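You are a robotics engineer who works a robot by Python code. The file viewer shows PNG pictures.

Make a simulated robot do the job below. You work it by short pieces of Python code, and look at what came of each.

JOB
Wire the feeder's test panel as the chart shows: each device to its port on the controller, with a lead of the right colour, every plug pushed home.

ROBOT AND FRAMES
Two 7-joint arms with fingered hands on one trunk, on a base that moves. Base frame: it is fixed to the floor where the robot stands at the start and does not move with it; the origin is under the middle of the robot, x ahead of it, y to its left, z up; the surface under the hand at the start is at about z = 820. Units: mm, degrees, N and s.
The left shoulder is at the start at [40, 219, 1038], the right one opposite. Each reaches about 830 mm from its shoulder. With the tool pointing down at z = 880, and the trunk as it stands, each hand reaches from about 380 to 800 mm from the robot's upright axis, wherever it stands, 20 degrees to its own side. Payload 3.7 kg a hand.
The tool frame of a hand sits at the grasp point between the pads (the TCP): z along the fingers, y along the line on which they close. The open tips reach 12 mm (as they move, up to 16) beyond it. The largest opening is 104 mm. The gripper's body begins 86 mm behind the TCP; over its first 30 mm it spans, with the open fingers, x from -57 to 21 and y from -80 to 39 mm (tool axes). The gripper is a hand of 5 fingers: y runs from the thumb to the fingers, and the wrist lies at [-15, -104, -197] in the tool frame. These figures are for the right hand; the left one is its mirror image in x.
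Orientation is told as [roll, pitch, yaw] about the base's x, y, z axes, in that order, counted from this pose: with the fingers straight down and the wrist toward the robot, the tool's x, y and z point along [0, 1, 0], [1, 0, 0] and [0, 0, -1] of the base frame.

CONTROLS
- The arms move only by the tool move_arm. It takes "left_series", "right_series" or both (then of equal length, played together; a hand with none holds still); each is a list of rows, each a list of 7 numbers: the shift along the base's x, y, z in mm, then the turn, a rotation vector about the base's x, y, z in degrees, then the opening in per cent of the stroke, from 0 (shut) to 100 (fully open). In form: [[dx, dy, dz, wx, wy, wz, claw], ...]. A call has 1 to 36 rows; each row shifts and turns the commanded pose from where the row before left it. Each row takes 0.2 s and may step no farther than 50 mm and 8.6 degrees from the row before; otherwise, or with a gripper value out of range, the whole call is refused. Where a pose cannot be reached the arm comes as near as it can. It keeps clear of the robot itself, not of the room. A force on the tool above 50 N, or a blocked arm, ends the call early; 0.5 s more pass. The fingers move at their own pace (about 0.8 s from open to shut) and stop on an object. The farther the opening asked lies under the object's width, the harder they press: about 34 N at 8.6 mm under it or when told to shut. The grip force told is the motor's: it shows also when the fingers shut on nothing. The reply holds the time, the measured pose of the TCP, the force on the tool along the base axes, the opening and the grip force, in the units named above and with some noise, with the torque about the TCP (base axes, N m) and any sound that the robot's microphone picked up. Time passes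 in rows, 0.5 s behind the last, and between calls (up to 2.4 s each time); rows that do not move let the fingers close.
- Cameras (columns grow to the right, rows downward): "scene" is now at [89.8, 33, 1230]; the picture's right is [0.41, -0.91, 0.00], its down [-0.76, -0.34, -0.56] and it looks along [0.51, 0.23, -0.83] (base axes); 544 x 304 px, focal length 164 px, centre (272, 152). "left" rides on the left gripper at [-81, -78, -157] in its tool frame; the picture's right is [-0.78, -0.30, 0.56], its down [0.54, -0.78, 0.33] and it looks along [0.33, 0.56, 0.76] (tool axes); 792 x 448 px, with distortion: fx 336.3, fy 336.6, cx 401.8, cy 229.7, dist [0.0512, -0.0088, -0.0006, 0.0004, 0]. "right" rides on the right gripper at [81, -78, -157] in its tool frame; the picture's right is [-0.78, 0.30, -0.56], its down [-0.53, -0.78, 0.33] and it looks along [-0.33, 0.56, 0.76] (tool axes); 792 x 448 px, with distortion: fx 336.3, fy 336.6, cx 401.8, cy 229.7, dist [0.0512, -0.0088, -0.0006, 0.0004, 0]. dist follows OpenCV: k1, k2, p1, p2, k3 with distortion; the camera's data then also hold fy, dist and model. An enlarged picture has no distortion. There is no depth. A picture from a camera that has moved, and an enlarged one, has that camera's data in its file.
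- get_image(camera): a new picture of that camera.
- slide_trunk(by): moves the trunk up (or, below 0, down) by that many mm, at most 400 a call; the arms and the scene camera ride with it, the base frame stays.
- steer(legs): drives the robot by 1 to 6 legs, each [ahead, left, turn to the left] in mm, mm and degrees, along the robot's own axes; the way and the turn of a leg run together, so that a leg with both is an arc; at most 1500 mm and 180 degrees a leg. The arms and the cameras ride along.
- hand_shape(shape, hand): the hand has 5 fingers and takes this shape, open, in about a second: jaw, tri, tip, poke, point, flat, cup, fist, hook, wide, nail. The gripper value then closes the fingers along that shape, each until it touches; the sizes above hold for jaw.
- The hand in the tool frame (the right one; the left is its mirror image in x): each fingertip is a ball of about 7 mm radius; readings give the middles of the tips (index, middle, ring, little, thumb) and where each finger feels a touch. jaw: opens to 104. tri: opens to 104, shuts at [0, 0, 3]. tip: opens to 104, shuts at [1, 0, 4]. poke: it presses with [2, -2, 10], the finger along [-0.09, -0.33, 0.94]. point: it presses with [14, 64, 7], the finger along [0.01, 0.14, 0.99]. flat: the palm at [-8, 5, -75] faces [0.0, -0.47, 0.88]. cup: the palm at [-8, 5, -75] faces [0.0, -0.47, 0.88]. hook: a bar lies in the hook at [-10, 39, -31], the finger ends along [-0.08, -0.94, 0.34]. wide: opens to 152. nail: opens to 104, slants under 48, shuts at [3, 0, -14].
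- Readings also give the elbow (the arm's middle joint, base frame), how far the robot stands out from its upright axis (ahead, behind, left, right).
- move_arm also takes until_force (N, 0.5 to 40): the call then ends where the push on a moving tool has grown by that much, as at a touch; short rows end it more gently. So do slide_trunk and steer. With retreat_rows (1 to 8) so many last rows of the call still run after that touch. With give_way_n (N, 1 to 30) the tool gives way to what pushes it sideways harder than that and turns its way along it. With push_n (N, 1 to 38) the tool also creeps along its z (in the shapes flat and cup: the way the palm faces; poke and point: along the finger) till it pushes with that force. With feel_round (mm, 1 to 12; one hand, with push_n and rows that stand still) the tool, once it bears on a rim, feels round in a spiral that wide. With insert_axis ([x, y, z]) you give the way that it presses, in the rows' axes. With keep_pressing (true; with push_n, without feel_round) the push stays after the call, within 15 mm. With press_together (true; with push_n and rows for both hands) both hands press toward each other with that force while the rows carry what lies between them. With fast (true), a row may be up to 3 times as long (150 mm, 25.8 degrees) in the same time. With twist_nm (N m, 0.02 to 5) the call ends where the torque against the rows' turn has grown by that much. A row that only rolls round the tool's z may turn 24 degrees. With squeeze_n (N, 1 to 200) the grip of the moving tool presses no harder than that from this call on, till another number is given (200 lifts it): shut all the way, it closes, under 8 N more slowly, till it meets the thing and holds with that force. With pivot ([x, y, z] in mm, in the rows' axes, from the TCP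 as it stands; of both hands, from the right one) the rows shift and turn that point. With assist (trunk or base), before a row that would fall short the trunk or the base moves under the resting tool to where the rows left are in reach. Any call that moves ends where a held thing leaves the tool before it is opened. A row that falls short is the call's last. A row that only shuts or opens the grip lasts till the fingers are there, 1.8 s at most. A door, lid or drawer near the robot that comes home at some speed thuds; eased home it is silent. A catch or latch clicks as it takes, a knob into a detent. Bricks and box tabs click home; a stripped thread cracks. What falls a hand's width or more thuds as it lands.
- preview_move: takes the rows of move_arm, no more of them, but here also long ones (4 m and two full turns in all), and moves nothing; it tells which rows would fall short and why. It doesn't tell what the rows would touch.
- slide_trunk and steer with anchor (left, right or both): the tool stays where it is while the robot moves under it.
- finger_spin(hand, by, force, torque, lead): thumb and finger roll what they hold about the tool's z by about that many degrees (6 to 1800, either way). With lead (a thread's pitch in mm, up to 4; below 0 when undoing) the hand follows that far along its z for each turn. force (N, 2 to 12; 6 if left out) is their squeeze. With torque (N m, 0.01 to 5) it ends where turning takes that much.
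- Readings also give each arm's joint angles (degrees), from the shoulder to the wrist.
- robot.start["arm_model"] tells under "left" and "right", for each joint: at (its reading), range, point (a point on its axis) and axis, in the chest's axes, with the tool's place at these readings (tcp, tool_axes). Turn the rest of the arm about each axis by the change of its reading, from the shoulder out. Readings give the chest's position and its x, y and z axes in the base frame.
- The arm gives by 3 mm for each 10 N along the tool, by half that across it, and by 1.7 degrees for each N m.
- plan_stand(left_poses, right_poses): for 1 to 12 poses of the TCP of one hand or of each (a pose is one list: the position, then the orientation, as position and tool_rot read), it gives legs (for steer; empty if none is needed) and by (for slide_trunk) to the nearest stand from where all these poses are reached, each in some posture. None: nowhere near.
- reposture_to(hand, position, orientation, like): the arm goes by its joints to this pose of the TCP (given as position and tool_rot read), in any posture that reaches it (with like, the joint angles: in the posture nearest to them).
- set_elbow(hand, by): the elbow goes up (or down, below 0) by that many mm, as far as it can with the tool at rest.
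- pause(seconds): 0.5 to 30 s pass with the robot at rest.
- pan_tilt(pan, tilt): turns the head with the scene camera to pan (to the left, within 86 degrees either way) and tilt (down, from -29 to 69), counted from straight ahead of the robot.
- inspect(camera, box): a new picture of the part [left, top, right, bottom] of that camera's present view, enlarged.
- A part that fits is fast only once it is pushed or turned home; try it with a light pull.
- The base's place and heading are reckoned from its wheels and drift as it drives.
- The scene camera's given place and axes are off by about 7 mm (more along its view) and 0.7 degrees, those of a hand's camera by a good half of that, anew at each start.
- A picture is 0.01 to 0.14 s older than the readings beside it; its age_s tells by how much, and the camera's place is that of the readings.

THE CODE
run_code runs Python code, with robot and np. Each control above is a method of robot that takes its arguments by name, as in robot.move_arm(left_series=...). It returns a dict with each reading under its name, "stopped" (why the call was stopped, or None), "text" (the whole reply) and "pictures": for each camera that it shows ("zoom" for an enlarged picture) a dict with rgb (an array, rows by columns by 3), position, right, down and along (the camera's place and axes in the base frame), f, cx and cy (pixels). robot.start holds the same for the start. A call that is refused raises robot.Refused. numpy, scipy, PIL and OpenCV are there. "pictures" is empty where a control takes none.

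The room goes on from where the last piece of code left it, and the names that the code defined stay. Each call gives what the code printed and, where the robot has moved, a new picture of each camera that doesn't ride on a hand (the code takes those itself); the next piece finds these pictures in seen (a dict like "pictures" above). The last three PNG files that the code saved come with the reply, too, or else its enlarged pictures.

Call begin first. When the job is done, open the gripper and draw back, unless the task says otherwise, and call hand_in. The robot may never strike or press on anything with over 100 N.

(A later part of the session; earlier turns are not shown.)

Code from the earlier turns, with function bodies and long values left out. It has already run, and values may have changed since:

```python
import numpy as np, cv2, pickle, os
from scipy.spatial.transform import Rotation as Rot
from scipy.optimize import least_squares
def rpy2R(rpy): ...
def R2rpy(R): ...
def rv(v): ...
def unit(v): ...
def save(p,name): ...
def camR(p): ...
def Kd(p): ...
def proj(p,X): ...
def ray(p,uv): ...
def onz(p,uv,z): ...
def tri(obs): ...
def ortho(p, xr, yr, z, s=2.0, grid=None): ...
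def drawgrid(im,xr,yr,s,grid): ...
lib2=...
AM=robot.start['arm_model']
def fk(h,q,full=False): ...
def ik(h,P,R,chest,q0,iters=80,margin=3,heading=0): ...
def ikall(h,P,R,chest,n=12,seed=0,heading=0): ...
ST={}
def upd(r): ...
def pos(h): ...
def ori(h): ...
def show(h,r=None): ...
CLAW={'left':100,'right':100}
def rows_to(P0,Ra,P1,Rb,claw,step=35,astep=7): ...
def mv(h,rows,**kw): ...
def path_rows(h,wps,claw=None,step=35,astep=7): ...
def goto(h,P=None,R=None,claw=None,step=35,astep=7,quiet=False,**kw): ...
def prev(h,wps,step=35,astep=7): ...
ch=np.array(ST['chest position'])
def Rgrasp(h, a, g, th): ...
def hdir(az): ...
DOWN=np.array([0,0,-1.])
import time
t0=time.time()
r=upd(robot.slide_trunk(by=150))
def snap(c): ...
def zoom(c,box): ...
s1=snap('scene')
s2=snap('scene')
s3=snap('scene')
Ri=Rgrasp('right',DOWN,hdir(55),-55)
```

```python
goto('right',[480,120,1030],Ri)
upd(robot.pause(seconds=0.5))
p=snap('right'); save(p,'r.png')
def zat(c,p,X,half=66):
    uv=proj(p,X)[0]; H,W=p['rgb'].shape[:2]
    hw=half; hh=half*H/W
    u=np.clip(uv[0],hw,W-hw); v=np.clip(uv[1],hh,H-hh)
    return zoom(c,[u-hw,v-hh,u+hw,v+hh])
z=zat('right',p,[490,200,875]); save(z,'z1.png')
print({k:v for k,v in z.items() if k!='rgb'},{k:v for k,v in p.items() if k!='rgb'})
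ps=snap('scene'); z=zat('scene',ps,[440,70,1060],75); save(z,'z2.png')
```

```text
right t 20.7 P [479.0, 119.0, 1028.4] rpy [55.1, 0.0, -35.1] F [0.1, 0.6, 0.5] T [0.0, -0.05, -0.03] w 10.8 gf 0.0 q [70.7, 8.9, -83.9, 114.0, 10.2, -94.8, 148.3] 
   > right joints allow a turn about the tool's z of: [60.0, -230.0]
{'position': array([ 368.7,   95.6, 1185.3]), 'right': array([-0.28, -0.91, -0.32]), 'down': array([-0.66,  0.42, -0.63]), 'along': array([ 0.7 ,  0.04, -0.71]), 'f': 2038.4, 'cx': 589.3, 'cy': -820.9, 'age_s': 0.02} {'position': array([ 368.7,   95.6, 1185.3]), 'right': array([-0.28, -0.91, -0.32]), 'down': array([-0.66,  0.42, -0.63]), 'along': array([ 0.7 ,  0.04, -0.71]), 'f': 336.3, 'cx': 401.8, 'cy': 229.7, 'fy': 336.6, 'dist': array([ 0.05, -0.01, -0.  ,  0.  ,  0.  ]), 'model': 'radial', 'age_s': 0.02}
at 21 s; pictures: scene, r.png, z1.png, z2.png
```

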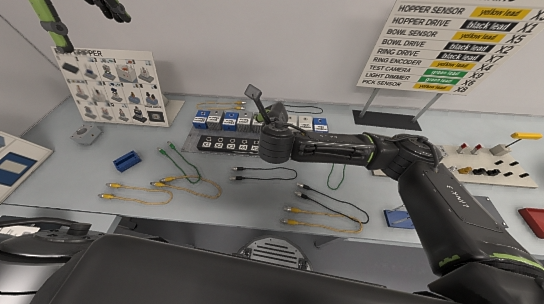

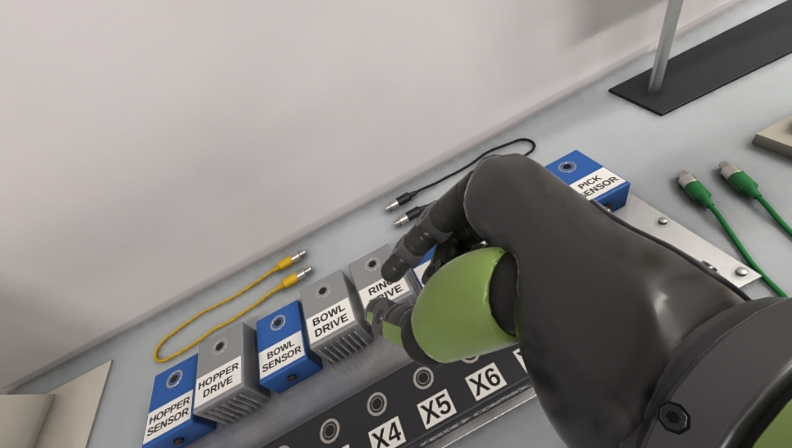

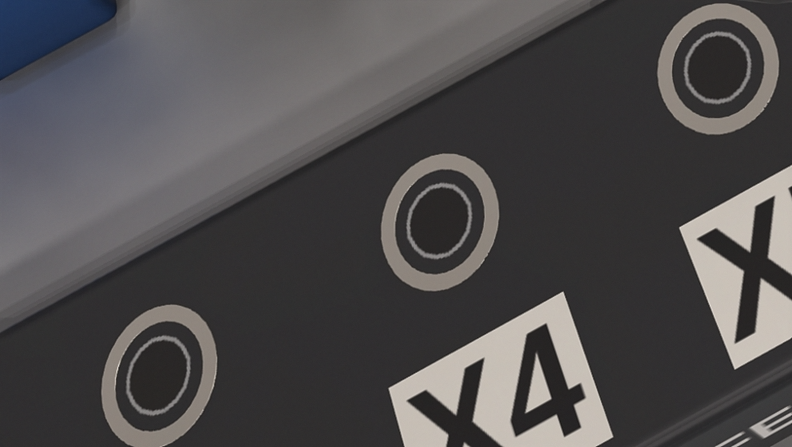

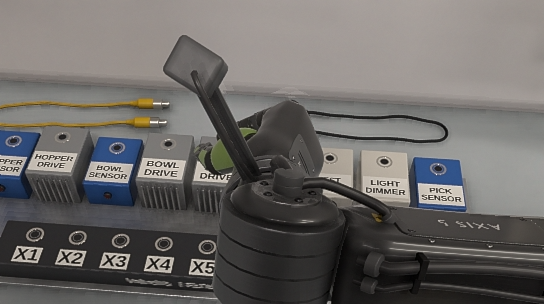

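```python
lib3 = r'''
from scipy.signal import fftconvolve
def snap(c): return robot.get_image(camera=c)['pictures'][c]
def zoom(c,box): return robot.inspect(camera=c,box=[float(b) for b in box])['pictures']['zoom']
def zat(c,p,X,half=66):
    uv=proj(p,X)[0]; H,W=p['rgb'].shape[:2]
    hw=half; hh=half*H/W
    u=np.clip(uv[0],hw,W-hw); v=np.clip(uv[1],hh,H-hh)
    return zoom(c,[u-hw,v-hh,u+hw,v+hh])
HP=np.array([(360,300),(380,245),(435,195),(483,147),(528,147),(605,195),(750,292),(800,292),(800,455),(560,455),(515,356),(440,372),(395,355),(365,335)],np.float32)
def visible(c,p,X,m=14):
    if (np.asarray(X)-p['position'])@p['along']<30: return False
    u,v=proj(p,X)[0]; H,W=p['rgb'].shape[:2]
    if not(m<u<W-m and m<v<H-m): return False
    if c=='scene': return True
    if c=='left': u=803.6-u
    return cv2.pointPolygonTest(HP,(float(u),float(v)),True)<-m
_S=6.0
def _kern():
    ks=[]; n=int(12.5*_S); yy,xx=np.mgrid[-n:n+1,-n:n+1]/_S; rr=np.hypot(xx,yy)+1e-9
    for r in np.arange(4.4,11.4,0.3):
        w=np.exp(-(rr-r)**2/(2*0.2**2)); w/=w.sum(); ks.append((w*xx/rr,w*yy/rr))
    return ks
_KS=_kern()
def ring(p,X,win=10):
    h=win+13
    xr=(X[0]-h,X[0]+h); yr=(X[1]-h,X[1]+h)
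    im=ortho(p,(xr[0],xr[1]+1e-6),(yr[0],yr[1]+1e-6),X[2],_S)
    g=cv2.GaussianBlur(im[...,:2].astype(np.float32).mean(2),(0,0),1.0)
    gx=cv2.Sobel(g,cv2.CV_32F,1,0); gy=cv2.Sobel(g,cv2.CV_32F,0,1)
    mag=np.hypot(gx,gy); k=1/(mag+25); gx*=k; gy*=k
    sc=0
    for kx,ky in _KS:
        sc=sc+(cv2.filter2D(gx,-1,kx.astype(np.float32))+cv2.filter2D(gy,-1,ky.astype(np.float32)))**2
    b=int(13*_S); s2=sc[b:-b,b:-b]; i,j=np.unravel_index(s2.argmax(),s2.shape); i+=b; j+=b
    def sub(a,b,c): return 0.5*(a-c)/(a-2*b+c) if a-2*b+c<0 else 0
    ii=i+sub(*sc[i-1:i+2,j]); jj=j+sub(*sc[i,j-1:j+2])
    Xn=np.array([xr[1]-(ii+0.5)/_S,yr[1]-(jj+0.5)/_S,X[2]])
    cv2.circle(im,(int(round(jj*8)),int(round(ii*8))),int(10*_S*8),(255,0,0),1,cv2.LINE_AA,3)
    return Xn,float(sc[i,j]),im
CAL={'left':np.zeros(6),'right':np.zeros(6),'scene':np.zeros(6)}
def fix(c,p,cal=None):
    cal=CAL[c] if cal is None else cal
    q=dict(p); R=camR(p); q['position']=p['position']+R@cal[:3]; R=R@rv(cal[3:])
    q['right'],q['down'],q['along']=R.T; return q
OBS=[]; NV=[0]
def sight(c,names=None,win=10,half=85,store=True):
    p=snap(c); zs=[]; ims=[]; out={}
    NV[0]+=1
    for nm in (names or list(SOC)):
        X=SOC[nm]
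        if not visible(c,fix(c,p),X): continue
        z=None
        for zz in zs:
            uv=proj(fix(c,zz),X+np.array([[a,b,0] for a in(-15,15) for b in(-15,15)])); H,W=zz['rgb'].shape[:2]
            if (uv>0).all() and (uv[:,0]<W).all() and (uv[:,1]<H).all(): z=zz
        if z is None:
            z=zat(c,fix(c,p),X+[0,-20,0],half); zs.append(z)
        Xn,s,im=ring(fix(c,z),X,win)
        v=camR(fix(c,z)).T@(Xn-fix(c,z)['position'])
        if store: OBS.append(dict(c=c,view=NV[0],nm=nm,P=z['position'].copy(),R=camR(z),n=v[:2]/v[2],s=s))
        out[nm]=(Xn,s)
        im=cv2.resize(im,(110,110),interpolation=cv2.INTER_AREA); cv2.putText(im,'%s %.1f'%(nm,s),(1,12),0,0.45,(255,255,0),1); ims.append(im)
    return out,ims
def sheet(ims,n=14):
    ims=list(ims)
    while len(ims)%n: ims.append(np.zeros_like(ims[0]))
    return np.concatenate([np.concatenate(ims[i:i+n],1) for i in range(0,len(ims),n)],0)
'''
open('lib3.py','w').write(lib3); exec(lib3)
SOC={}
for i in range(9): SOC['X%d'%(i+1)]=np.array([486.3,146.5,875])+(i-4)*np.array([3.7,-46.9,0])
zz=[886,895,886,895,895,886,894,894,886]
for i in range(9): SOC['D%d'%(i+1)]=np.array([620,94,0.])+(i-5)*np.array([4.9,-62,0])+[0,0,zz[i]]
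t0=time.time()
o,ims=sight('right'); IM=list(ims)
for k,v in o.items(): print(k,v[0]-SOC[k],v[1])
print(time.time()-t0)
upd(robot.hand_shape(shape='tip',hand='left')); mv('left',[[0,0,0,0,0,0,10]]*2)
o,ims=sight('left'); IM+=ims
for k,v in o.items(): print(k,v[0]-SOC[k],v[1])
save(sheet(IM),'a.png')
```

```text
X4 [ 5.62 -0.25  0.  ] 4.6898512840271
X5 [ 5.95 -1.02  0.  ] 4.703295707702637
D1 [6.84 7.65 0.  ] 3.784447193145752
D2 [9.32 7.85 0.  ] 1.8117605447769165
D3 [7.57 3.86 0.  ] 4.296215057373047
D4 [10.12  3.17  0.  ] 1.7504416704177856
7.163524627685547
X1 [3.79 2.06 0.  ] 5.871297359466553
X2 [4.04 0.79 0.  ] 5.780313491821289
X3 [ 4.31 -0.53  0.  ] 5.590028285980225
X4 [ 4.59 -1.91  0.  ] 5.675135135650635
X5 [ 4.85 -3.34  0.  ] 5.422102451324463
X6 [ 5.14 -4.83  0.  ] 5.3758649826049805
X7 [ 5.43 -6.36  0.  ] 1.205085039138794
X8 [-5.48 10.52  0.  ] 0.15469467639923096
X9 [-2.33 -3.17  0.  ] 0.294079452753067
D1 [7.38 7.92 0.  ] 6.086851119995117
D2 [9.43 6.13 0.  ] 3.0115983486175537
D3 [8.35 3.27 0.  ] 6.064225196838379
D4 [9.92 0.68 0.  ] 1.506562352180481
D5 [ 9.92 -2.26  0.  ] 0.819466233253479
D6 [ 9.94 -4.44  0.  ] 5.730307102203369
D7 [ 9.   -6.21  0.  ] 4.522528171539307
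D8 [ 9.59 -8.84  0.  ] 5.344120025634766
D9 [ 9.92 -9.92  0.  ] 0.11816476285457611
at 25 s; pictures: scene, a.png
```

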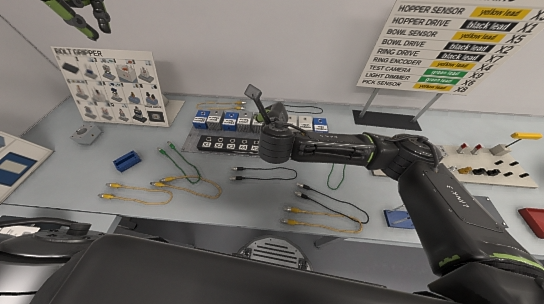

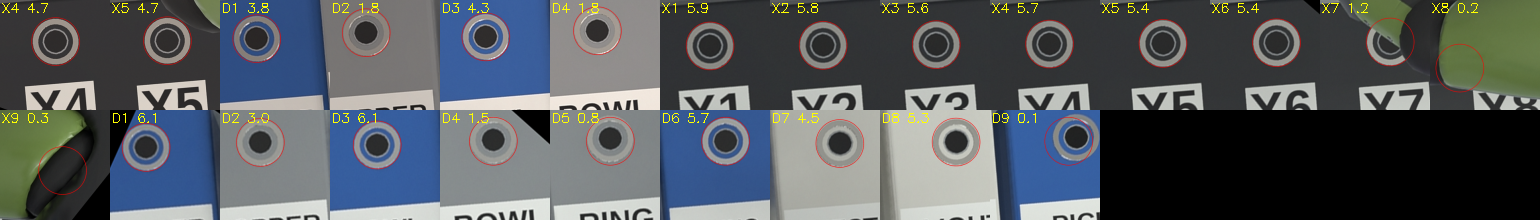

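```python
OBS[:]=[o for o in OBS if o['s']>1.4]
for i in range(9):
    SOC['X%d'%(i+1)]+=[4.8+0.27*(i-4),-2.5-1.3*(i-4),0]
    SOC['D%d'%(i+1)]+=[9,-1-2.3*(i-4),0]
IM=[]
poses=[([500,0,1020],[35,0,-30]),([520,-60,1030],[10,-10,0]),([500,0,1040],[0,-10,35]),([480,100,1030],[0,-15,50]),([520,60,1000],[25,-5,10]),([520,-130,1010],[25,0,-10]),([470,-120,1050],[-15,-15,10])]
for P,e in poses:
    pv=prev('right',[(P,rpy2R(e))])
    if not pv['text'].startswith('every row'):
        print(P,e,pv['text'][:300]); continue
    goto('right',P,rpy2R(e)); upd(robot.pause(seconds=0.8))
    o,ims=sight('right',win=8); IM+=ims
save(sheet(IM),'a.png')
```

```text
right t 26.8 P [500.6, -0.3, 1019.8] rpy [35.1, -0.2, -30.3] F [0.5, 0.4, 0.1] T [0.02, 0.02, 0.03] w 10.8 gf 0.1 q [77.2, 27.2, -79.3, 118.8, 33.2, -90.8, 127.4] 
   > right joints allow a turn about the tool's z of: [60.0, -360.0]
right t 29.4 P [519.5, -60.4, 1032.2] rpy [9.7, -10.0, 0.4] F [0.2, -1.4, -0.3] T [0.05, -0.01, -0.01] w 10.8 gf 0.0 q [87.7, 36.6, -84.4, 115.6, 45.2, -77.1, 84.5] 
   > right joints allow a turn about the tool's z of: [110.0, -220.0]
right t 31.7 P [502.6, 0.9, 1040.1] rpy [0.2, -9.8, 34.7] F [-0.2, 0.2, 0.6] T [-0.02, -0.05, -0.01] w 10.8 gf 0.0 q [90.8, 32.6, -85.9, 110.9, 57.2, -61.2, 51.9] 
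   > right joints allow a turn about the tool's z of: [140.0, -190.0]
right t 33.6 P [476.9, 98.1, 1031.9] rpy [-0.1, -15.0, 49.9] F [-0.2, 0.9, 0.1] T [-0.02, 0.02, 0.01] w 10.8 gf 0.1 q [88.4, 21.6, -86.6, 106.5, 54.4, -52.2, 46.3] 
   > right joints allow a turn about the tool's z of: [150.0, -180.0]
right t 36.8 P [519.5, 59.8, 999.9] rpy [25.1, -5.3, 10.3] F [0.2, 0.1, 0.0] T [-0.01, 0.01, -0.05] w 10.8 gf 0.0 q [77.5, 25.2, -79.9, 103.1, 47.1, -60.3, 80.5] 
   > right joints allow a turn about the tool's z of: [150.0, -40.0]
right t 39.3 P [520.3, -132.0, 1009.3] rpy [24.6, -0.1, -9.7] F [-1.0, 0.0, 1.0] T [0.03, -0.02, 0.04] w 10.8 gf 0.1 q [76.6, 51.6, -75.0, 115.3, 53.3, -66.0, 85.1] 
   > right joints allow a turn about the tool's z of: [110.0, -220.0]
right t 41.9 P [469.4, -114.5, 1048.8] rpy [-15.2, -15.0, 9.7] F [-0.8, -0.4, 0.0] T [0.01, 0.01, 0.01] w 10.8 gf 0.1 q [90.8, 38.2, -87.2, 129.9, 38.5, -96.7, 74.3] 
   > right joints allow a turn about the tool's z of: [90.0, -240.0]
at 43 s; pictures: scene, a.png
```

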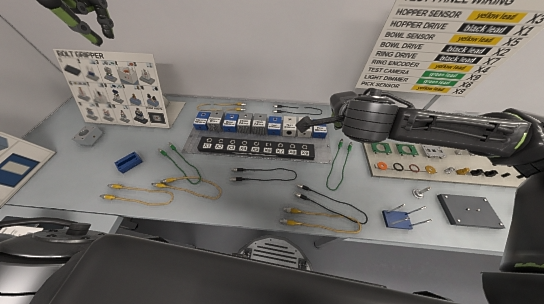

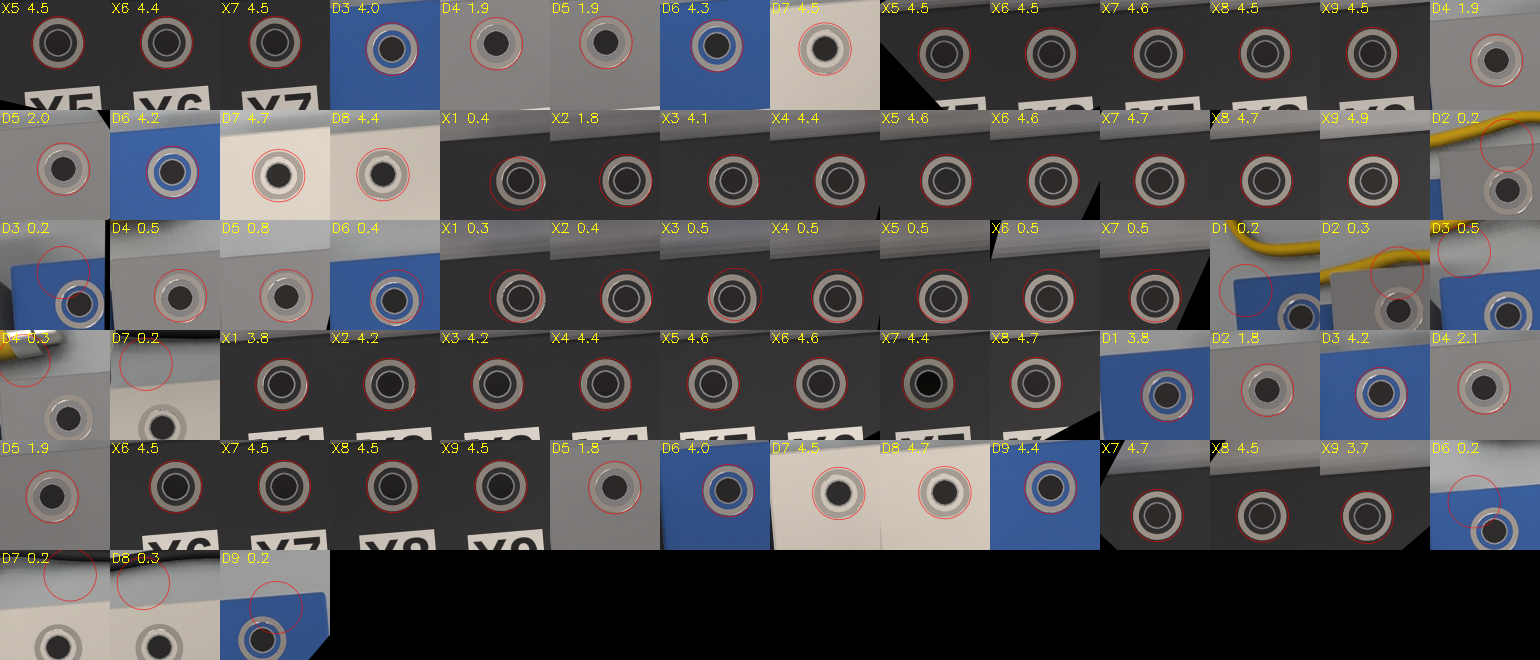

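```python
def ba(obs,cams=('right','left'),verbose=True,perview=False):
    names=sorted(SOC); ni={n:i for i,n in enumerate(names)}
    X0=np.array([SOC[n] for n in names]); ci={c:i for i,c in enumerate(cams)}
    obs=[o for o in obs if o['c'] in cams]
    I=np.array([ni[o['nm']] for o in obs]); C=np.array([ci[o['c']] for o in obs])
    P=np.array([o['P'] for o in obs]); R=np.array([o['R'] for o in obs]); N=np.array([o['n'] for o in obs])
    def res(x,raw=False):
        cal=x[:6*len(cams)].reshape(-1,6); X=x[6*len(cams):].reshape(-1,3)
        Rc=np.array([rv(c[3:]) for c in cal])
        v=np.einsum('nji,nj->ni',R,X[I]-P)-cal[C,:3]
        v=np.einsum('nji,nj->ni',Rc[C],v)
        e=(v[:,:2]/v[:,2:]-N)*v[:,2:]
        if raw: return e
        return np.r_[e.ravel()/0.4,(cal[:,:3]/4).ravel(),(cal[:,3:]/0.5).ravel(),(X-X0).ravel()/20]
    x0=np.r_[np.concatenate([CAL[c] for c in cams]),X0.ravel()]
    s=least_squares(res,x0,loss='soft_l1')
    e=res(s.x,True)
    if verbose:
        for v in sorted(set(o['view'] for o in obs)):
            m=np.array([o['view']==v for o in obs]); print('view',v,[o['c'] for o in obs if o['view']==v][0],m.sum(),'mean',e[m].mean(0),'sd',e[m].std(0))
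    cal=s.x[:6*len(cams)].reshape(-1,6); X=s.x[6*len(cams):].reshape(-1,3)
    cov=np.linalg.inv(s.jac.T@s.jac); print('sd cal',np.sqrt(np.diag(cov))[:6*len(cams)])
    return {c:cal[i] for i,c in enumerate(cams)},{n:X[i] for i,n in enumerate(names)}
OBS[:]=[o for o in OBS if o['s']>1.4]
cal,S=ba(OBS); print(cal)
for k in S: print(k,S[k])
```

```text
view 1 right 6 mean [-0.13 -0.74] sd [0.21 0.23]
view 2 left 13 mean [-0.03 -0.03] sd [0.23 0.25]
view 3 right 8 mean [-0.15  0.23] sd [0.2  0.29]
view 4 right 10 mean [-1.14 -0.31] sd [0.59 0.34]
view 5 right 8 mean [-0.05 -0.24] sd [0.18 0.36]
view 7 right 13 mean [0.23 0.27] sd [0.34 0.23]
view 8 right 9 mean [0.72 0.3 ] sd [0.73 0.24]
view 9 right 3 mean [ 1.73 -0.19] sd [0.39 0.16]
sd cal [1.   0.87 1.01 0.11 0.17 0.09 4.04 3.45 2.06 0.29 0.34 0.13]
{'right': array([ 8.21,  4.71,  4.96,  0.25, -0.39,  0.36]), 'left': array([-8.86,  2.15, -0.14,  0.02,  0.3 ,  0.22])}
D1 [614.05 422.84 867.94]
D2 [620.16 356.49 878.71]
D3 [625.91 289.52 866.13]
D4 [631.84 222.52 877.16]
D5 [632.7  151.9  884.24]
D6 [641.3   87.89 867.7 ]
D7 [645.68  21.24 874.84]
D8 [650.09 -45.24 876.24]
D9 [ 644.3  -111.13  886.2 ]
X1 [481.77 344.99 856.25]
X2 [485.93 295.   855.51]
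X3 [490.24 244.79 854.74]
X4 [494.3  194.44 854.29]
X5 [498.87 144.19 853.37]
X6 [502.26  93.52 856.05]
X7 [505.81  43.88 857.72]
X8 [510.31  -5.31 855.94]
X9 [514.04 -55.44 856.79]
at 43 s; pictures: none, as the robot has not moved
```

```python
CAL.update(cal); SOC.update(S)
SOC['D5']=np.array([636.5,155,877.]); SOC['D9']=np.array([655,-111,867.])
VQ={}
def view(h,P,e,win=10):
    R=rpy2R(e)
    pv=prev(h,[(P,R)])
    if not pv['text'].startswith('every row'):
        print(P,e,pv['text'][:300]); return []
    goto(h,P,R,quiet=True); upd(robot.pause(seconds=1.0))
    o,ims=sight(h,win=win); VQ[NV[0]]=dict(ST); return ims
IM=[]
for P,e in [([470,-120,1050],[-15,-15,10]),([520,-60,980],[0,-10,35]),([500,100,990],[0,-15,50]),([560,-40,960],[20,-10,10]),([540,-100,960],[40,0,-30]),([480,-130,960],[20,0,-10]),([400,-150,1100],[10,-5,0])]:
    IM+=view('right',P,e)
save(sheet(IM),'a.png')
OBS[:]=[o for o in OBS if o['s']>1.4]
cal,S=ba(OBS); print(cal)
for k in S: print(k,S[k])
```

```text
view 1 right 6 mean [-0.04 -2.73] sd [0.13 0.12]
view 2 left 13 mean [ 0. -0.] sd [0.08 0.11]
view 3 right 8 mean [-0.55 -0.09] sd [0.26 0.08]
view 4 right 10 mean [-1.86 -0.11] sd [0.44 0.37]
view 5 right 8 mean [-0.74 -0.29] sd [0.12 0.16]
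view 7 right 13 mean [0.17 0.51] sd [0.16 0.18]
view 8 right 9 mean [0.34 0.48] sd [0.07 0.1 ]
view 9 right 3 mean [ 1.55 -0.04] sd [0.14 0.13]
view 10 right 7 mean [ 0.   -0.68] sd [0.15 0.08]
view 11 right 11 mean [-0.05  0.38] sd [0.12 0.22]
view 12 right 11 mean [ 0.19 -0.52] sd [0.32 0.13]
view 13 right 10 mean [0.58 0.3 ] sd [0.23 0.22]
view 14 right 6 mean [-0.23  0.13] sd [0.13 0.07]
view 15 right 9 mean [-0.11 -0.48] sd [0.35 0.27]
view 16 right 13 mean [0.18 0.15] sd [0.2  0.21]
sd cal [0.32 0.38 0.38 0.05 0.05 0.04 2.6  2.77 1.65 0.23 0.23 0.11]
{'right': array([ 3.84,  2.91,  2.47, -0.02,  0.51,  0.11]), 'left': array([-1.08, -0.99,  1.09, -0.09, -0.05,  0.26])}
D1 [614.5  419.3  866.93]
D2 [619.65 352.76 879.04]
D3 [624.47 286.01 867.55]
D4 [629.54 219.43 879.61]
D5 [635.81 153.69 878.75]
D6 [640.26  86.49 867.83]
D7 [645.21  20.11 874.28]
D8 [650.32 -46.21 874.8 ]
D9 [ 656.05 -112.37  868.36]
X1 [481.97 341.09 856.76]
X2 [485.98 291.37 856.82]
X3 [489.85 241.6  856.91]
X4 [493.47 191.96 857.22]
X5 [497.29 142.13 857.72]
X6 [501.28  92.5  858.03]
X7 [505.39  43.21 857.71]
X8 [509.48  -6.27 857.52]
X9 [513.19 -55.96 858.03]
at 60 s; pictures: scene, a.png
```

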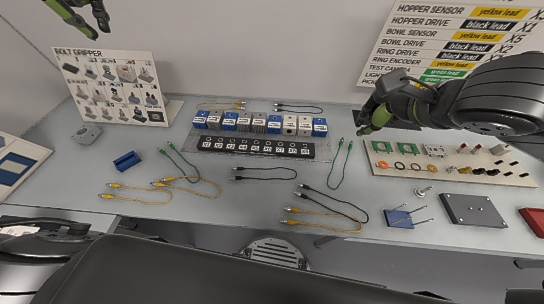

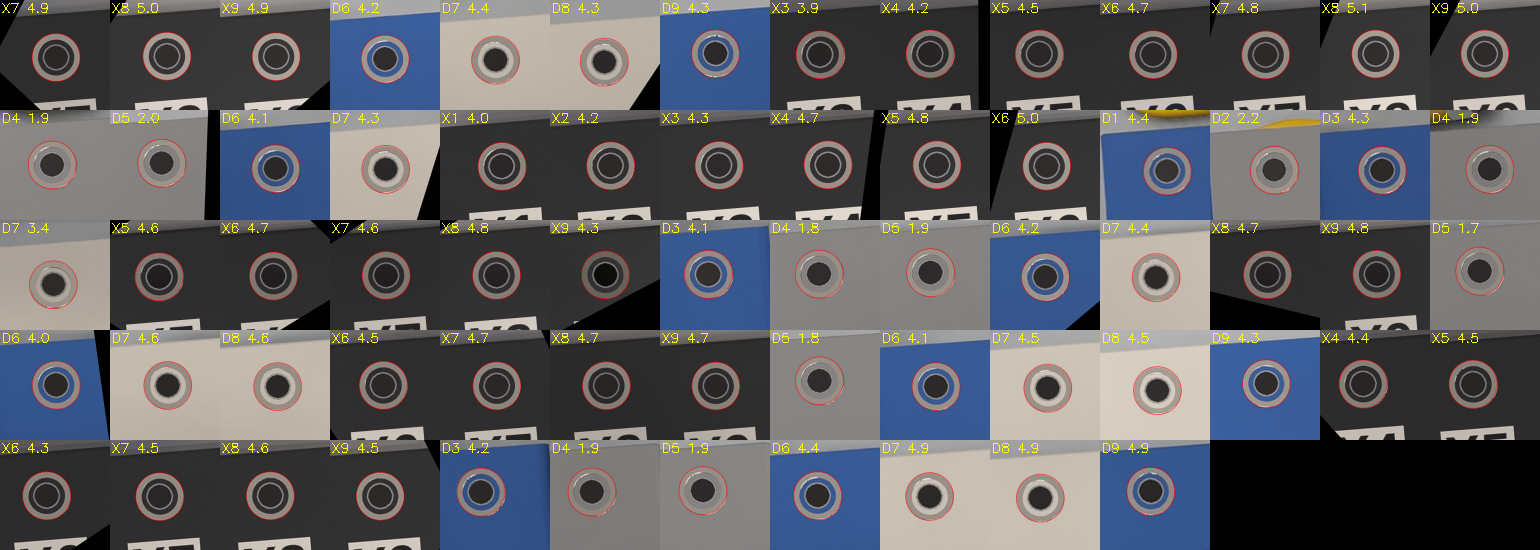

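```python
CAL.update(cal); SOC.update(S)
for k in range(4):
    upd(robot.pause(seconds=1.0))
    o,_=sight('right',['X7'],store=False); p=snap('right')
    print(o['X7'][0]-SOC['X7'],p['position'],np.round(p['along']*1000,1),ST['right_position'],ST['right_tool_rot'],ST['robot x, y, heading'],ST['chest position'])
P0=pos('right'); Rr=ori('right')
for d in ([0,40,0],[0,-40,0],[40,0,0],[-40,0,0],[0,0,40],[0,0,-40]):
    goto('right',P0+d,Rr,quiet=True); goto('right',P0,Rr,quiet=True); upd(robot.pause(seconds=1.0))
    o,_=sight('right',['X7'],store=False)
    print(d,o['X7'][0]-SOC['X7'],pos('right')-P0,ST['right_tool_rot'],ST['robot x, y, heading'],ST['chest position'])
```

```text
[-0.08 -0.02  0.  ] [ 306.8  -98.6 1262.4] [ 626.4 -191.2 -755.7] [399.1, -149.7, 1100.0] [10.4, -5.0, 0.1] [0.1, 0.9, 0.2] [0.9, 0.4, 1186.2]
[-0.07 -0.05  0.  ] [ 306.8  -98.6 1262.4] [ 626.4 -191.3 -755.7] [399.1, -149.7, 1100.0] [10.4, -5.0, 0.1] [0.1, 0.9, 0.2] [0.9, 0.4, 1186.2]
[-0.06 -0.05  0.  ] [ 306.8  -98.6 1262.4] [ 626.4 -191.3 -755.7] [399.1, -149.7, 1100.0] [10.4, -5.0, 0.1] [0.1, 0.9, 0.2] [0.9, 0.4, 1186.2]
[-0.09 -0.01  0.  ] [ 306.8  -98.6 1262.4] [ 626.4 -191.2 -755.7] [399.1, -149.7, 1100.0] [10.4, -5.0, 0.1] [0.1, 0.9, 0.2] [0.9, 0.4, 1186.2]
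[0, 40, 0] [-0.08  0.    0.  ] [ 0.1 -0.5 -0.1] [10.3, -5.0, 0.1] [0.1, 0.9, 0.2] [1.3, -0.6, 1185.5]
[0, -40, 0] [ 0.   -1.43  0.  ] [-1.9  1.1  1.5] [10.7, -4.9, -0.1] [0.1, 0.9, 0.2] [0.5, 1.3, 1184.2]
[40, 0, 0] [-0.48 -0.23  0.  ] [-2.8 -0.1  0.9] [10.3, -5.0, 0.0] [0.1, 0.9, 0.2] [0.5, 1.3, 1184.2]
[-40, 0, 0] [-0.66 -0.4   0.  ] [ 2.6 -1.2  0.1] [10.7, -4.8, 0.0] [0.1, 0.9, 0.2] [0.5, 1.2, 1184.0]
[0, 0, 40] [0.51 0.43 0.  ] [2.5 0.5 0.9] [10.7, -5.1, 0.5] [0.1, 0.9, 0.2] [0.5, 1.2, 1184.0]
[0, 0, -40] [-0.47 -0.32  0.  ] [-0.1 -0.9 -1.4] [10.5, -4.8, 0.0] [0.1, 0.9, 0.2] [0.2, 0.8, 1190.2]
at 81 s; pictures: scene, 237_zoom.png, 242_zoom.png, 247_zoom.png
```

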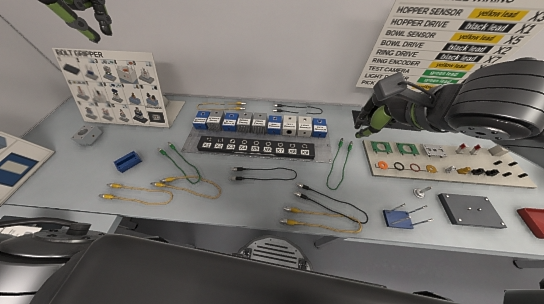

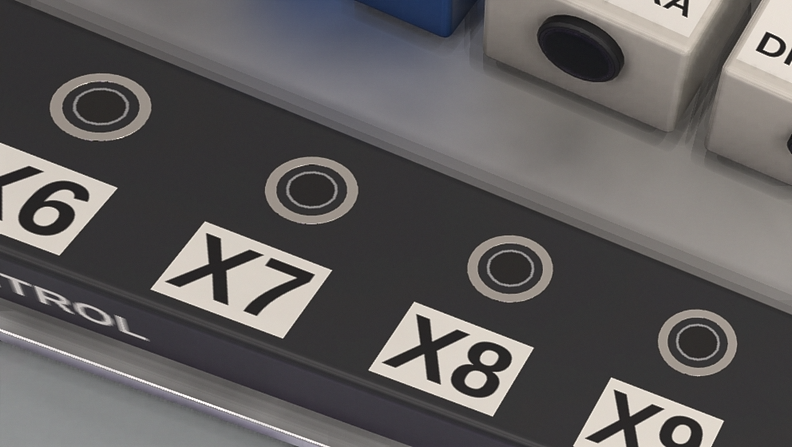

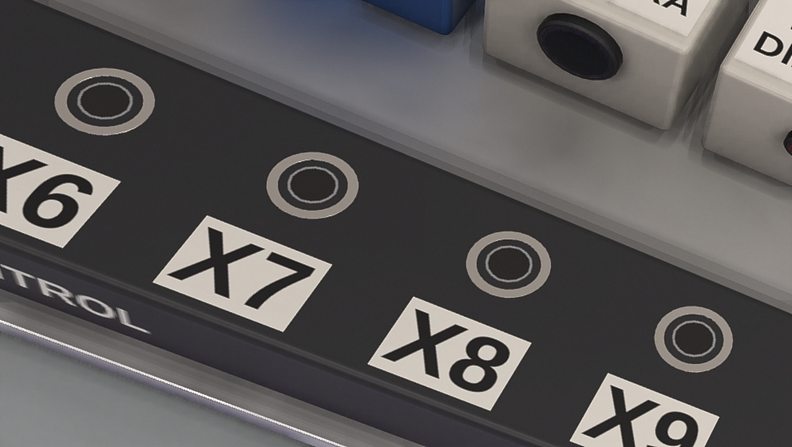

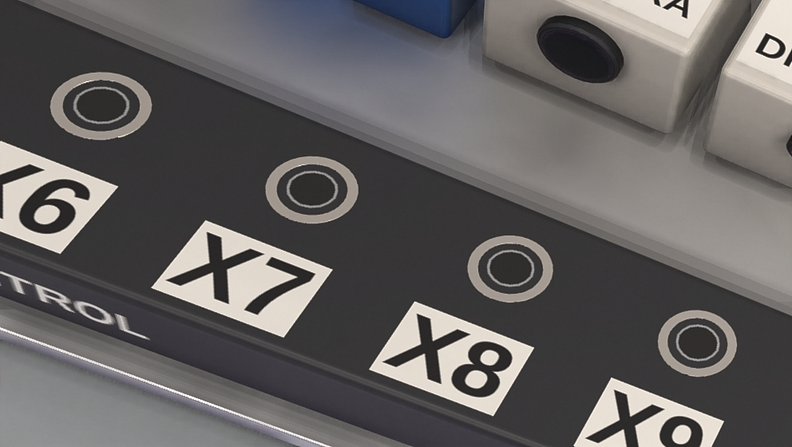

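```python
IM=[]
for P,e in [([450,330,1100],[-10,-10,0]),([480,300,1000],[-20,-5,-10]),([500,230,1000],[-35,0,25]),([510,290,990],[0,-10,-35]),([480,180,1010],[0,-15,-50]),([550,250,970],[-20,-10,-10]),([470,330,1040],[15,-20,-15]),([400,330,1100],[-10,-10,0])]:
    IM+=view('left',P,e); show('left')
save(sheet(IM),'a.png')
OBS[:]=[o for o in OBS if o['s']>1.4]
cal,S=ba(OBS); print(cal)
for k in S: print(k,S[k])
```

```text
left t 83.9 P [451.1, 330.7, 1102.5] rpy [-9.6, -9.7, -0.2] F [-0.8, -0.4, -1.0] T [0.01, 0.02, -0.02] w 11.3 gf 0.1 q [-1.4, 103.2, 10.8, 122.7, 82.6, -47.8, 45.6] 
left t 86.2 P [479.2, 301.6, 999.5] rpy [-19.9, -5.4, -9.7] F [0.7, -0.2, 0.7] T [-0.03, 0.0, -0.01] w 11.3 gf 0.0 q [-35.8, 108.9, 21.3, 111.2, 104.5, -23.7, 21.1] 
left t 89.6 P [500.2, 228.5, 998.1] rpy [-35.3, 0.0, 25.1] F [0.1, 0.7, -0.4] T [0.0, -0.03, 0.01] w 11.3 gf 0.1 q [-53.9, 115.7, 38.7, 123.8, 40.1, -37.6, 124.1] 
left t 93.0 P [510.0, 292.4, 990.5] rpy [-0.1, -9.9, -35.1] F [0.1, -0.1, -0.1] T [0.01, -0.03, 0.03] w 11.3 gf 0.1 q [-36.2, 138.1, 2.0, 105.8, 41.6, 13.2, 72.8] 
left t 95.2 P [479.9, 178.2, 1010.4] rpy [0.0, -15.0, -49.8] F [0.6, 0.0, 0.3] T [0.01, -0.05, 0.01] w 11.3 gf 0.0 q [-38.9, 137.0, 16.1, 115.1, 40.7, 9.0, 67.3] 
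left t 97.9 P [551.2, 251.2, 969.8] rpy [-20.0, -10.1, -10.3] F [0.5, -0.3, 0.5] T [0.0, 0.01, -0.02] w 11.3 gf 0.1 q [-50.4, 132.7, 19.1, 101.4, 56.6, 2.2, 81.5] 
left t 100.7 P [471.1, 331.0, 1040.6] rpy [14.9, -20.0, -14.5] F [-0.4, -0.5, -0.7] T [0.01, 0.0, 0.02] w 11.3 gf 0.1 q [-17.7, 108.5, 8.9, 131.9, 33.4, -41.9, 66.9] 
left t 103.1 P [399.5, 327.3, 1099.5] rpy [-9.9, -10.0, -0.4] F [-0.1, -0.7, -0.4] T [-0.01, -0.01, 0.03] w 11.3 gf 0.0 q [19.4, 122.6, -19.0, 132.3, 89.7, -28.2, 47.4] 
view 1 right 6 mean [-0.58 -1.73] sd [0.28 0.1 ]
view 2 left 13 mean [-0.24  0.08] sd [0.14 0.1 ]
view 3 right 8 mean [-1.32  0.08] sd [0.19 0.12]
view 4 right 10 mean [-2.23 -0.33] sd [0.44 0.36]
view 5 right 8 mean [-0.55 -0.31] sd [0.14 0.15]
view 7 right 13 mean [0.2  0.29] sd [0.13 0.1 ]
view 8 right 9 mean [0.74 0.22] sd [0.14 0.06]
view 9 right 3 mean [ 0.56 -0.02] sd [0.2  0.14]
view 10 right 7 mean [-1.03 -0.76] sd [0.14 0.12]
view 11 right 11 mean [0.1  0.69] sd [0.15 0.23]
view 12 right 11 mean [ 0.29 -0.49] sd [0.32 0.23]
view 13 right 10 mean [0.85 0.4 ] sd [0.23 0.29]
view 14 right 6 mean [-0.18  0.22] sd [0.11 0.05]
view 15 right 9 mean [-0.16 -0.42] sd [0.35 0.22]
view 16 right 13 mean [0.31 0.16] sd [0.14 0.15]
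view 27 left 13 mean [-0.54  0.41] sd [0.14 0.11]
view 28 left 15 mean [ 0.84 -0.25] sd [0.16 0.1 ]
view 29 left 11 mean [-0.79  1.3 ] sd [0.23 0.06]
view 30 left 14 mean [-0.06  0.07] sd [0.46 0.24]
view 31 left 10 mean [0.17 0.23] sd [0.13 0.2 ]
view 32 left 10 mean [ 0.02 -0.95] sd [0.15 0.13]
view 33 left 10 mean [-0.04 -0.2 ] sd [0.13 0.19]
view 34 left 15 mean [ 0.62 -0.34] sd [0.21 0.27]
sd cal [0.32 0.39 0.32 0.05 0.05 0.03 0.26 0.35 0.32 0.04 0.03 0.03]
{'right': array([ 4.39,  2.19,  4.58, -0.07,  0.34,  0.17]), 'left': array([-0.32, -2.79,  1.07, -0.3 , -0.28,  0.25])}
D1 [616.74 422.55 864.39]
D2 [621.77 355.27 876.62]
D3 [626.72 288.3  865.31]
D4 [632.18 221.63 877.08]
D5 [637.92 154.98 876.86]
D6 [643.34  88.05 864.7 ]
D7 [648.59  21.27 870.82]
D8 [654.12 -45.54 870.67]
D9 [ 659.68 -112.    864.3 ]
X1 [483.38 343.43 854.85]
X2 [487.41 293.45 854.78]
X3 [491.33 243.45 855.02]
X4 [495.13 193.55 855.33]
X5 [499.13 143.63 855.38]
X6 [503.16  93.87 855.47]
X7 [507.2   44.14 855.41]
X8 [511.28  -5.57 855.18]
X9 [515.22 -55.48 855.36]
at 103 s; pictures: scene, a.png
```

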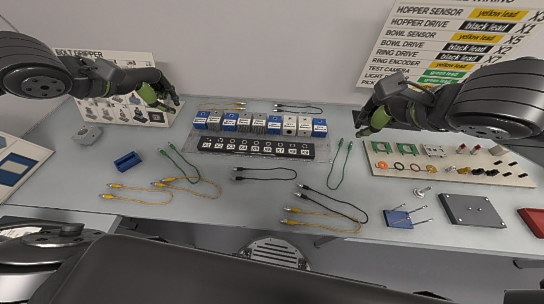

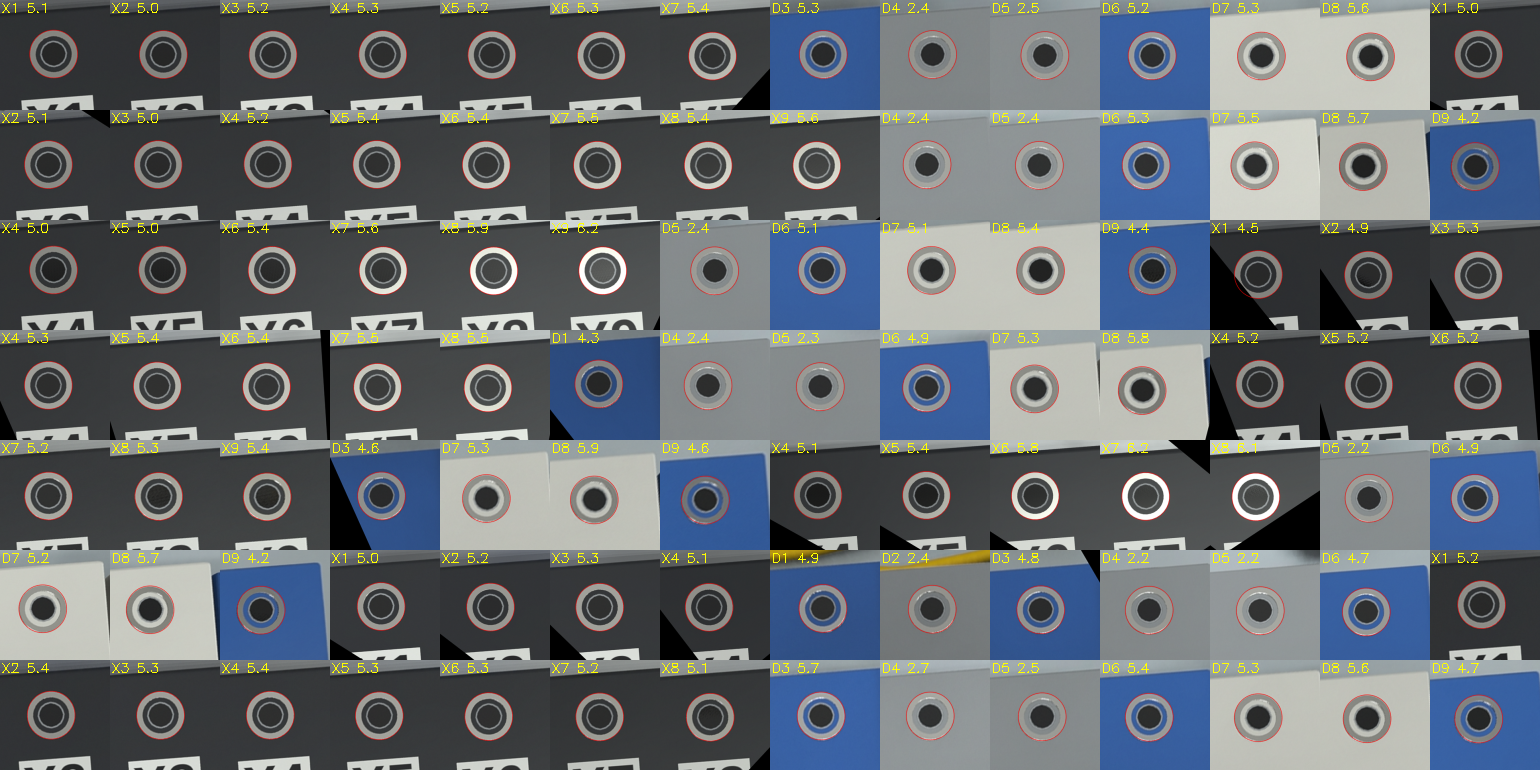

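```python
CAL.update(cal); SOC.update(S)
pickle.dump((CAL,SOC,OBS),open('cal.pkl','wb'))
goto('right',[400,0,1040],rpy2R([15,5,20]))
goto('left',[380,340,1060],rpy2R([-10,0,-10]))
upd(robot.pause(seconds=0.8))
ims=[];Z={}
for c in ('left','right'):
    p=snap(c); z=fix(c,zat(c,fix(c,p),[362,195,827],75)); Z[c]=z
    ims.append(ortho(z,(320,405),(140,240),827,7,10))
save(np.concatenate(ims,1),'a.png')
save(np.concatenate([Z['left']['rgb'],Z['right']['rgb']],1),'b.png')
print(Z['left']['position'],Z['right']['position'])
```

```text
right t 104.6 P [400.3, 2.9, 1040.6] rpy [15.2, 4.7, 19.9] F [1.2, -0.2, -0.4] T [0.03, -0.02, -0.04] w 10.8 gf 0.0 q [79.0, 31.5, -68.4, 122.8, 64.9, -83.9, 72.7] 
   > right joints allow a turn about the tool's z of: [150.0, -220.0]
left t 105.7 P [378.6, 341.0, 1057.1] rpy [-10.0, -0.2, -9.8] F [-0.2, 0.0, 0.0] T [0.02, 0.0, 0.03] w 11.3 gf 0.0 q [18.5, 114.9, -21.4, 126.3, 106.1, -37.2, 20.4] 
   > left joints allow a turn about the tool's z of: [190.0, -170.0]
[ 296.87  300.31 1225.96] [ 332.58   12.51 1218.22]
at 106 s; pictures: scene, a.png, b.png
```

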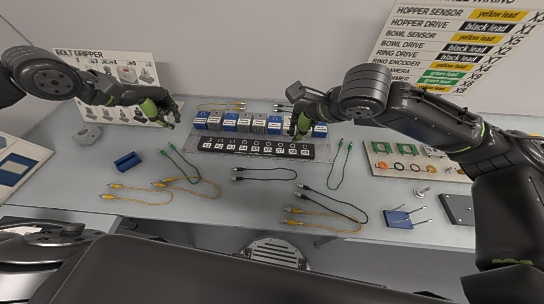

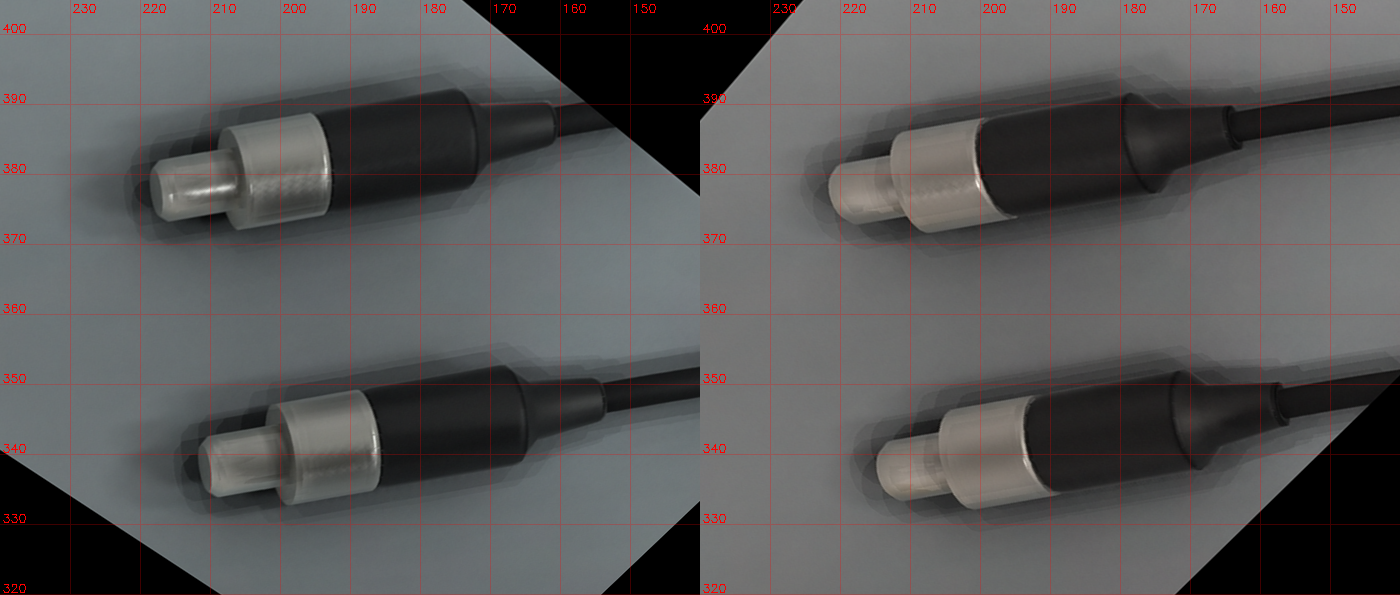

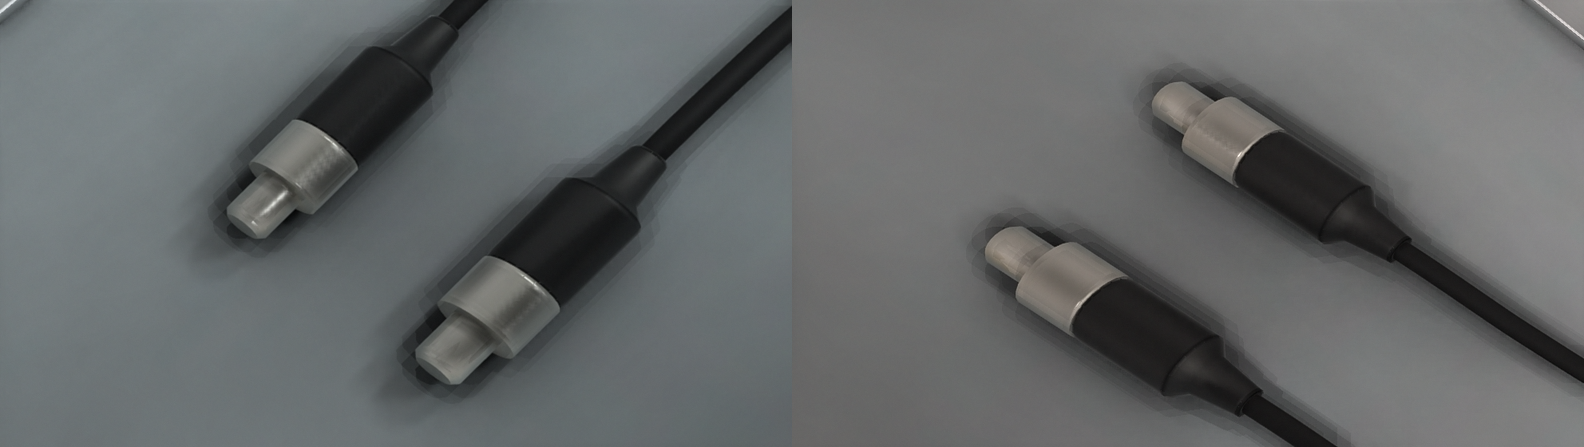

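```python
lib4 = r'''
def fkb(h,Q):
    m=AM[h]; N=len(Q); R=np.tile(np.eye(3),(N,1,1)); t=np.zeros((N,3)); pts=np.zeros((N,7,3)); axs=np.zeros((N,7,3))
    for i in range(7):
        a=unit(m['axis'][i]); p=np.array(m['point'][i])
        pts[:,i]=R@p+t; axs[:,i]=R@a
        th=np.radians(Q[:,i]-m['at'][i])[:,None,None]; K=np.array([[0,-a[2],a[1]],[a[2],0,-a[0]],[-a[1],a[0],0]])
        R=R@(np.eye(3)+np.sin(th)*K+(1-np.cos(th))*(K@K)); t=pts[:,i]-R@p
    return R@np.array(m['tcp'])+t,R@np.array(m['tool_axes']).T,pts,axs
def ikb(h,P,R,Q,iters=60,ns=1.0):
    rg=np.array(AM[h]['range']); lo=rg[:,0]; hi=rg[:,1]; Q=np.array(Q,float)
    for it in range(iters):
        p,r,pts,axs=fkb(h,Q)
        e=np.c_[(P-p)/200,Rot.from_matrix(R@r.transpose(0,2,1)).as_rotvec()]
        n=np.linalg.norm(e,axis=1,keepdims=True); e2=e*np.minimum(1,0.5/(n+1e-9))
        J=np.concatenate([np.cross(axs,p[:,None]-pts)/200,axs],2).transpose(0,2,1)
        g=(np.exp(-(Q-lo)/15)-np.exp(-(hi-Q)/15))*0.35*ns*(it<iters-6)
        w=np.where((Q-lo<1)|(hi-Q<1),0.15,1.0)
        Jw=J*w[:,None,:]
        y=np.linalg.solve(Jw@J.transpose(0,2,1)+2e-3*np.eye(6),(e2-(J@g[...,None])[...,0])[...,None])
        Q=np.clip(Q+np.degrees((Jw.transpose(0,2,1)@y)[...,0]+g),lo,hi)
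    p,r,pts,axs=fkb(h,Q)
    err=np.linalg.norm(np.c_[(P-p)/200,Rot.from_matrix(R@r.transpose(0,2,1)).as_rotvec()],axis=1)
    mg=np.minimum(Q-lo,hi-Q).min(1)
    return Q,err,mg,pts
def best(h,Ps,Rs,n=10,zmin=-260,seed=0):
    # Ps in the chest frame
    Ps=np.array(Ps,float); Rs=np.array(Rs); M=len(Ps); rs=np.random.RandomState(seed); rg=np.array(AM[h]['range'])
    Q=rg[:,0]+(rg[:,1]-rg[:,0])*rs.uniform(0.15,0.85,(M*n,7))
    Q[::n]=AM['right']['at']
    Q,err,mg,pts=ikb(h,np.repeat(Ps,n,0),np.repeat(Rs,n,0),Q)
    sg=-1 if h=='right' else 1
    ok=(err<0.01)&(pts[:,3,2]>zmin)&((pts[:,3,1]*sg>220)|(pts[:,3,0]>220))
    mg=np.where(ok,mg,-1).reshape(M,n); k=mg.argmax(1); ii=np.arange(M)*n+k
    return mg.max(1),Q[ii],pts[ii]
'''
open('lib4.py','w').write(lib4); exec(lib4)
t0=time.time()
ys=[-500,-400,-300,-200,-100,0,100,200]; xs=[300,400,500,600,700]
def table(title,R,z,h='right'):
    Ps=[[x,y,z-1187] for x in xs for y in ys]
    mg,Q,pts=best(h,Ps,[R]*len(Ps),n=8)
    return ['%-34s'%title]+['%d:'%x+''.join('%4d'%m if m>=0 else '   -' for m in row)[:]+'  ' for x,row in zip(xs,mg.reshape(len(xs),-1))]
def pr(tabs):
    for rows in zip(*tabs): print(' | '.join('%-38s'%r for r in rows))
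print('y',ys)
pr([table('A pick az%d'%az,Rgrasp('right',hdir(az),DOWN,48),828) for az in (75,95,115)])
pr([table('A ins az%d'%az,Rgrasp('right',DOWN,hdir(az),48),890) for az in (5,30,60)])
pr([table('B pick az%d'%az,Rgrasp('right',hdir(az),DOWN,-48),828) for az in (-90,-15,90)])
pr([table('B ins az%d'%az,Rgrasp('right',DOWN,hdir(az),-48),890) for az in (0,30,70)])
print(time.time()-t0)
```

```text
y [-500, -400, -300, -200, -100, 0, 100, 200]
A pick az75                            | A pick az95                            | A pick az115                          
300:  47  34  18   8   5  10   -   -   | 300:  54  46  29  17  11  12  20  30   | 300:  40  38  39  26  19  19  26  35  
400:  49  45  30  21  18  22  32  23   | 400:  50  45  42  31  26  27  35  30   | 400:  26  48  44  44  37  37  43  33  
500:  51  54  47  38  36  39  39  21   | 500:  13  48  55  51  46  47  43  26   | 500:   -  30  49  47  61  56  42  25  
600:   -  53  70  61  59  48  32  14   | 600:   -   -  48  61  59  48  34  15   | 600:   -   -   -  34  45  39  25   -  
700:   -   -  28  45  46  33  13   -   | 700:   -   -   -   -   5   -   -   -   | 700:   -   -   -   -   -   -   -   -  
A ins az5                              | A ins az30                             | A ins az60                            
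300:  36  28  11   -   -   0  12  20   | 300:  37  42  24  11   4   5  14  28   | 300:   9  21  37  27  20  20  27  34  
400:  47  39  24  14  10  14  25  24   | 400:  28  49  40  28  22  23  30  32   | 400:   -  19  35  39  42  42  46  30  
500:  56  57  42  33  30  33  41  23   | 500:  14  42  54  49  44  45  45  28   | 500:   -   -  24  37  49  52  38  21  
600:  19  58  65  56  54  51  35  17   | 600:   -   -  38  49  60  46  33  16   | 600:   -   -   -   -  21  21   -   -  
700:   -   -  36  51  49  36  20   -   | 700:   -   -   -   -   -   -   -   -   | 700:   -   -   -   -   -   -   -   -  
B pick az-90                           | B pick az-15                           | B pick az90                           
300:  15   7   3   5   8   0   -   -   | 300:  42  24  10   2   2  10  24   -   | 300:   5  16  15  35  42  45  39  22  
400:  29  22  12  14  11   8   -   -   | 400:  53  35  22  15  15  22  34  16   | 400:   -   5  17  25  31  35  30  10  
500:  48  36  23  18  16  12   -   -   | 500:  70  51  39  33  33  39  33  14   | 500:   -   -   -   5  14  15   -   -  
600:  58  47  36  29  24   0   -   -   | 600:  42  66  62  55  55  43  27   6   | 600:   -   -   -   -   -   -   -   -  
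700:   5  32  33  16   -   -   -   -   | 700:   -  16  45  53  44  30   6   -   | 700:   -   -   -   -   -   -   -   -  
B ins az0                              | B ins az30                             | B ins az70                            
300:   8   -   -   0   5   -   -   -   | 300:  21   5   -   -   -   0   -   -   | 300:  39  27  11   -   -   1   -   -  
400:  13  10   6   6  10   -   -   -   | 400:  29  13   5   4   9   -   4   -   | 400:  49  37  22  12   9  13  24  22  
500:  36  28  12  14  14  10   -   -   | 500:  43  25  22  20   7  18  11   0   | 500:  50  42  39  30  27  31  39  22  
600:  34  36  25  22  16   7   -   -   | 600:  55  49  42  41  33  28  13   -   | 600:  34  48  61  52  49  50  34  17  
700:  45  44  36  29  19   -   -   -   | 700:  47  54  57  46  38  22   0   -   | 700:   -   5  47  58  52  39  23   -  
3.498939275741577
at 106 s; pictures: none, as the robot has not moved
```

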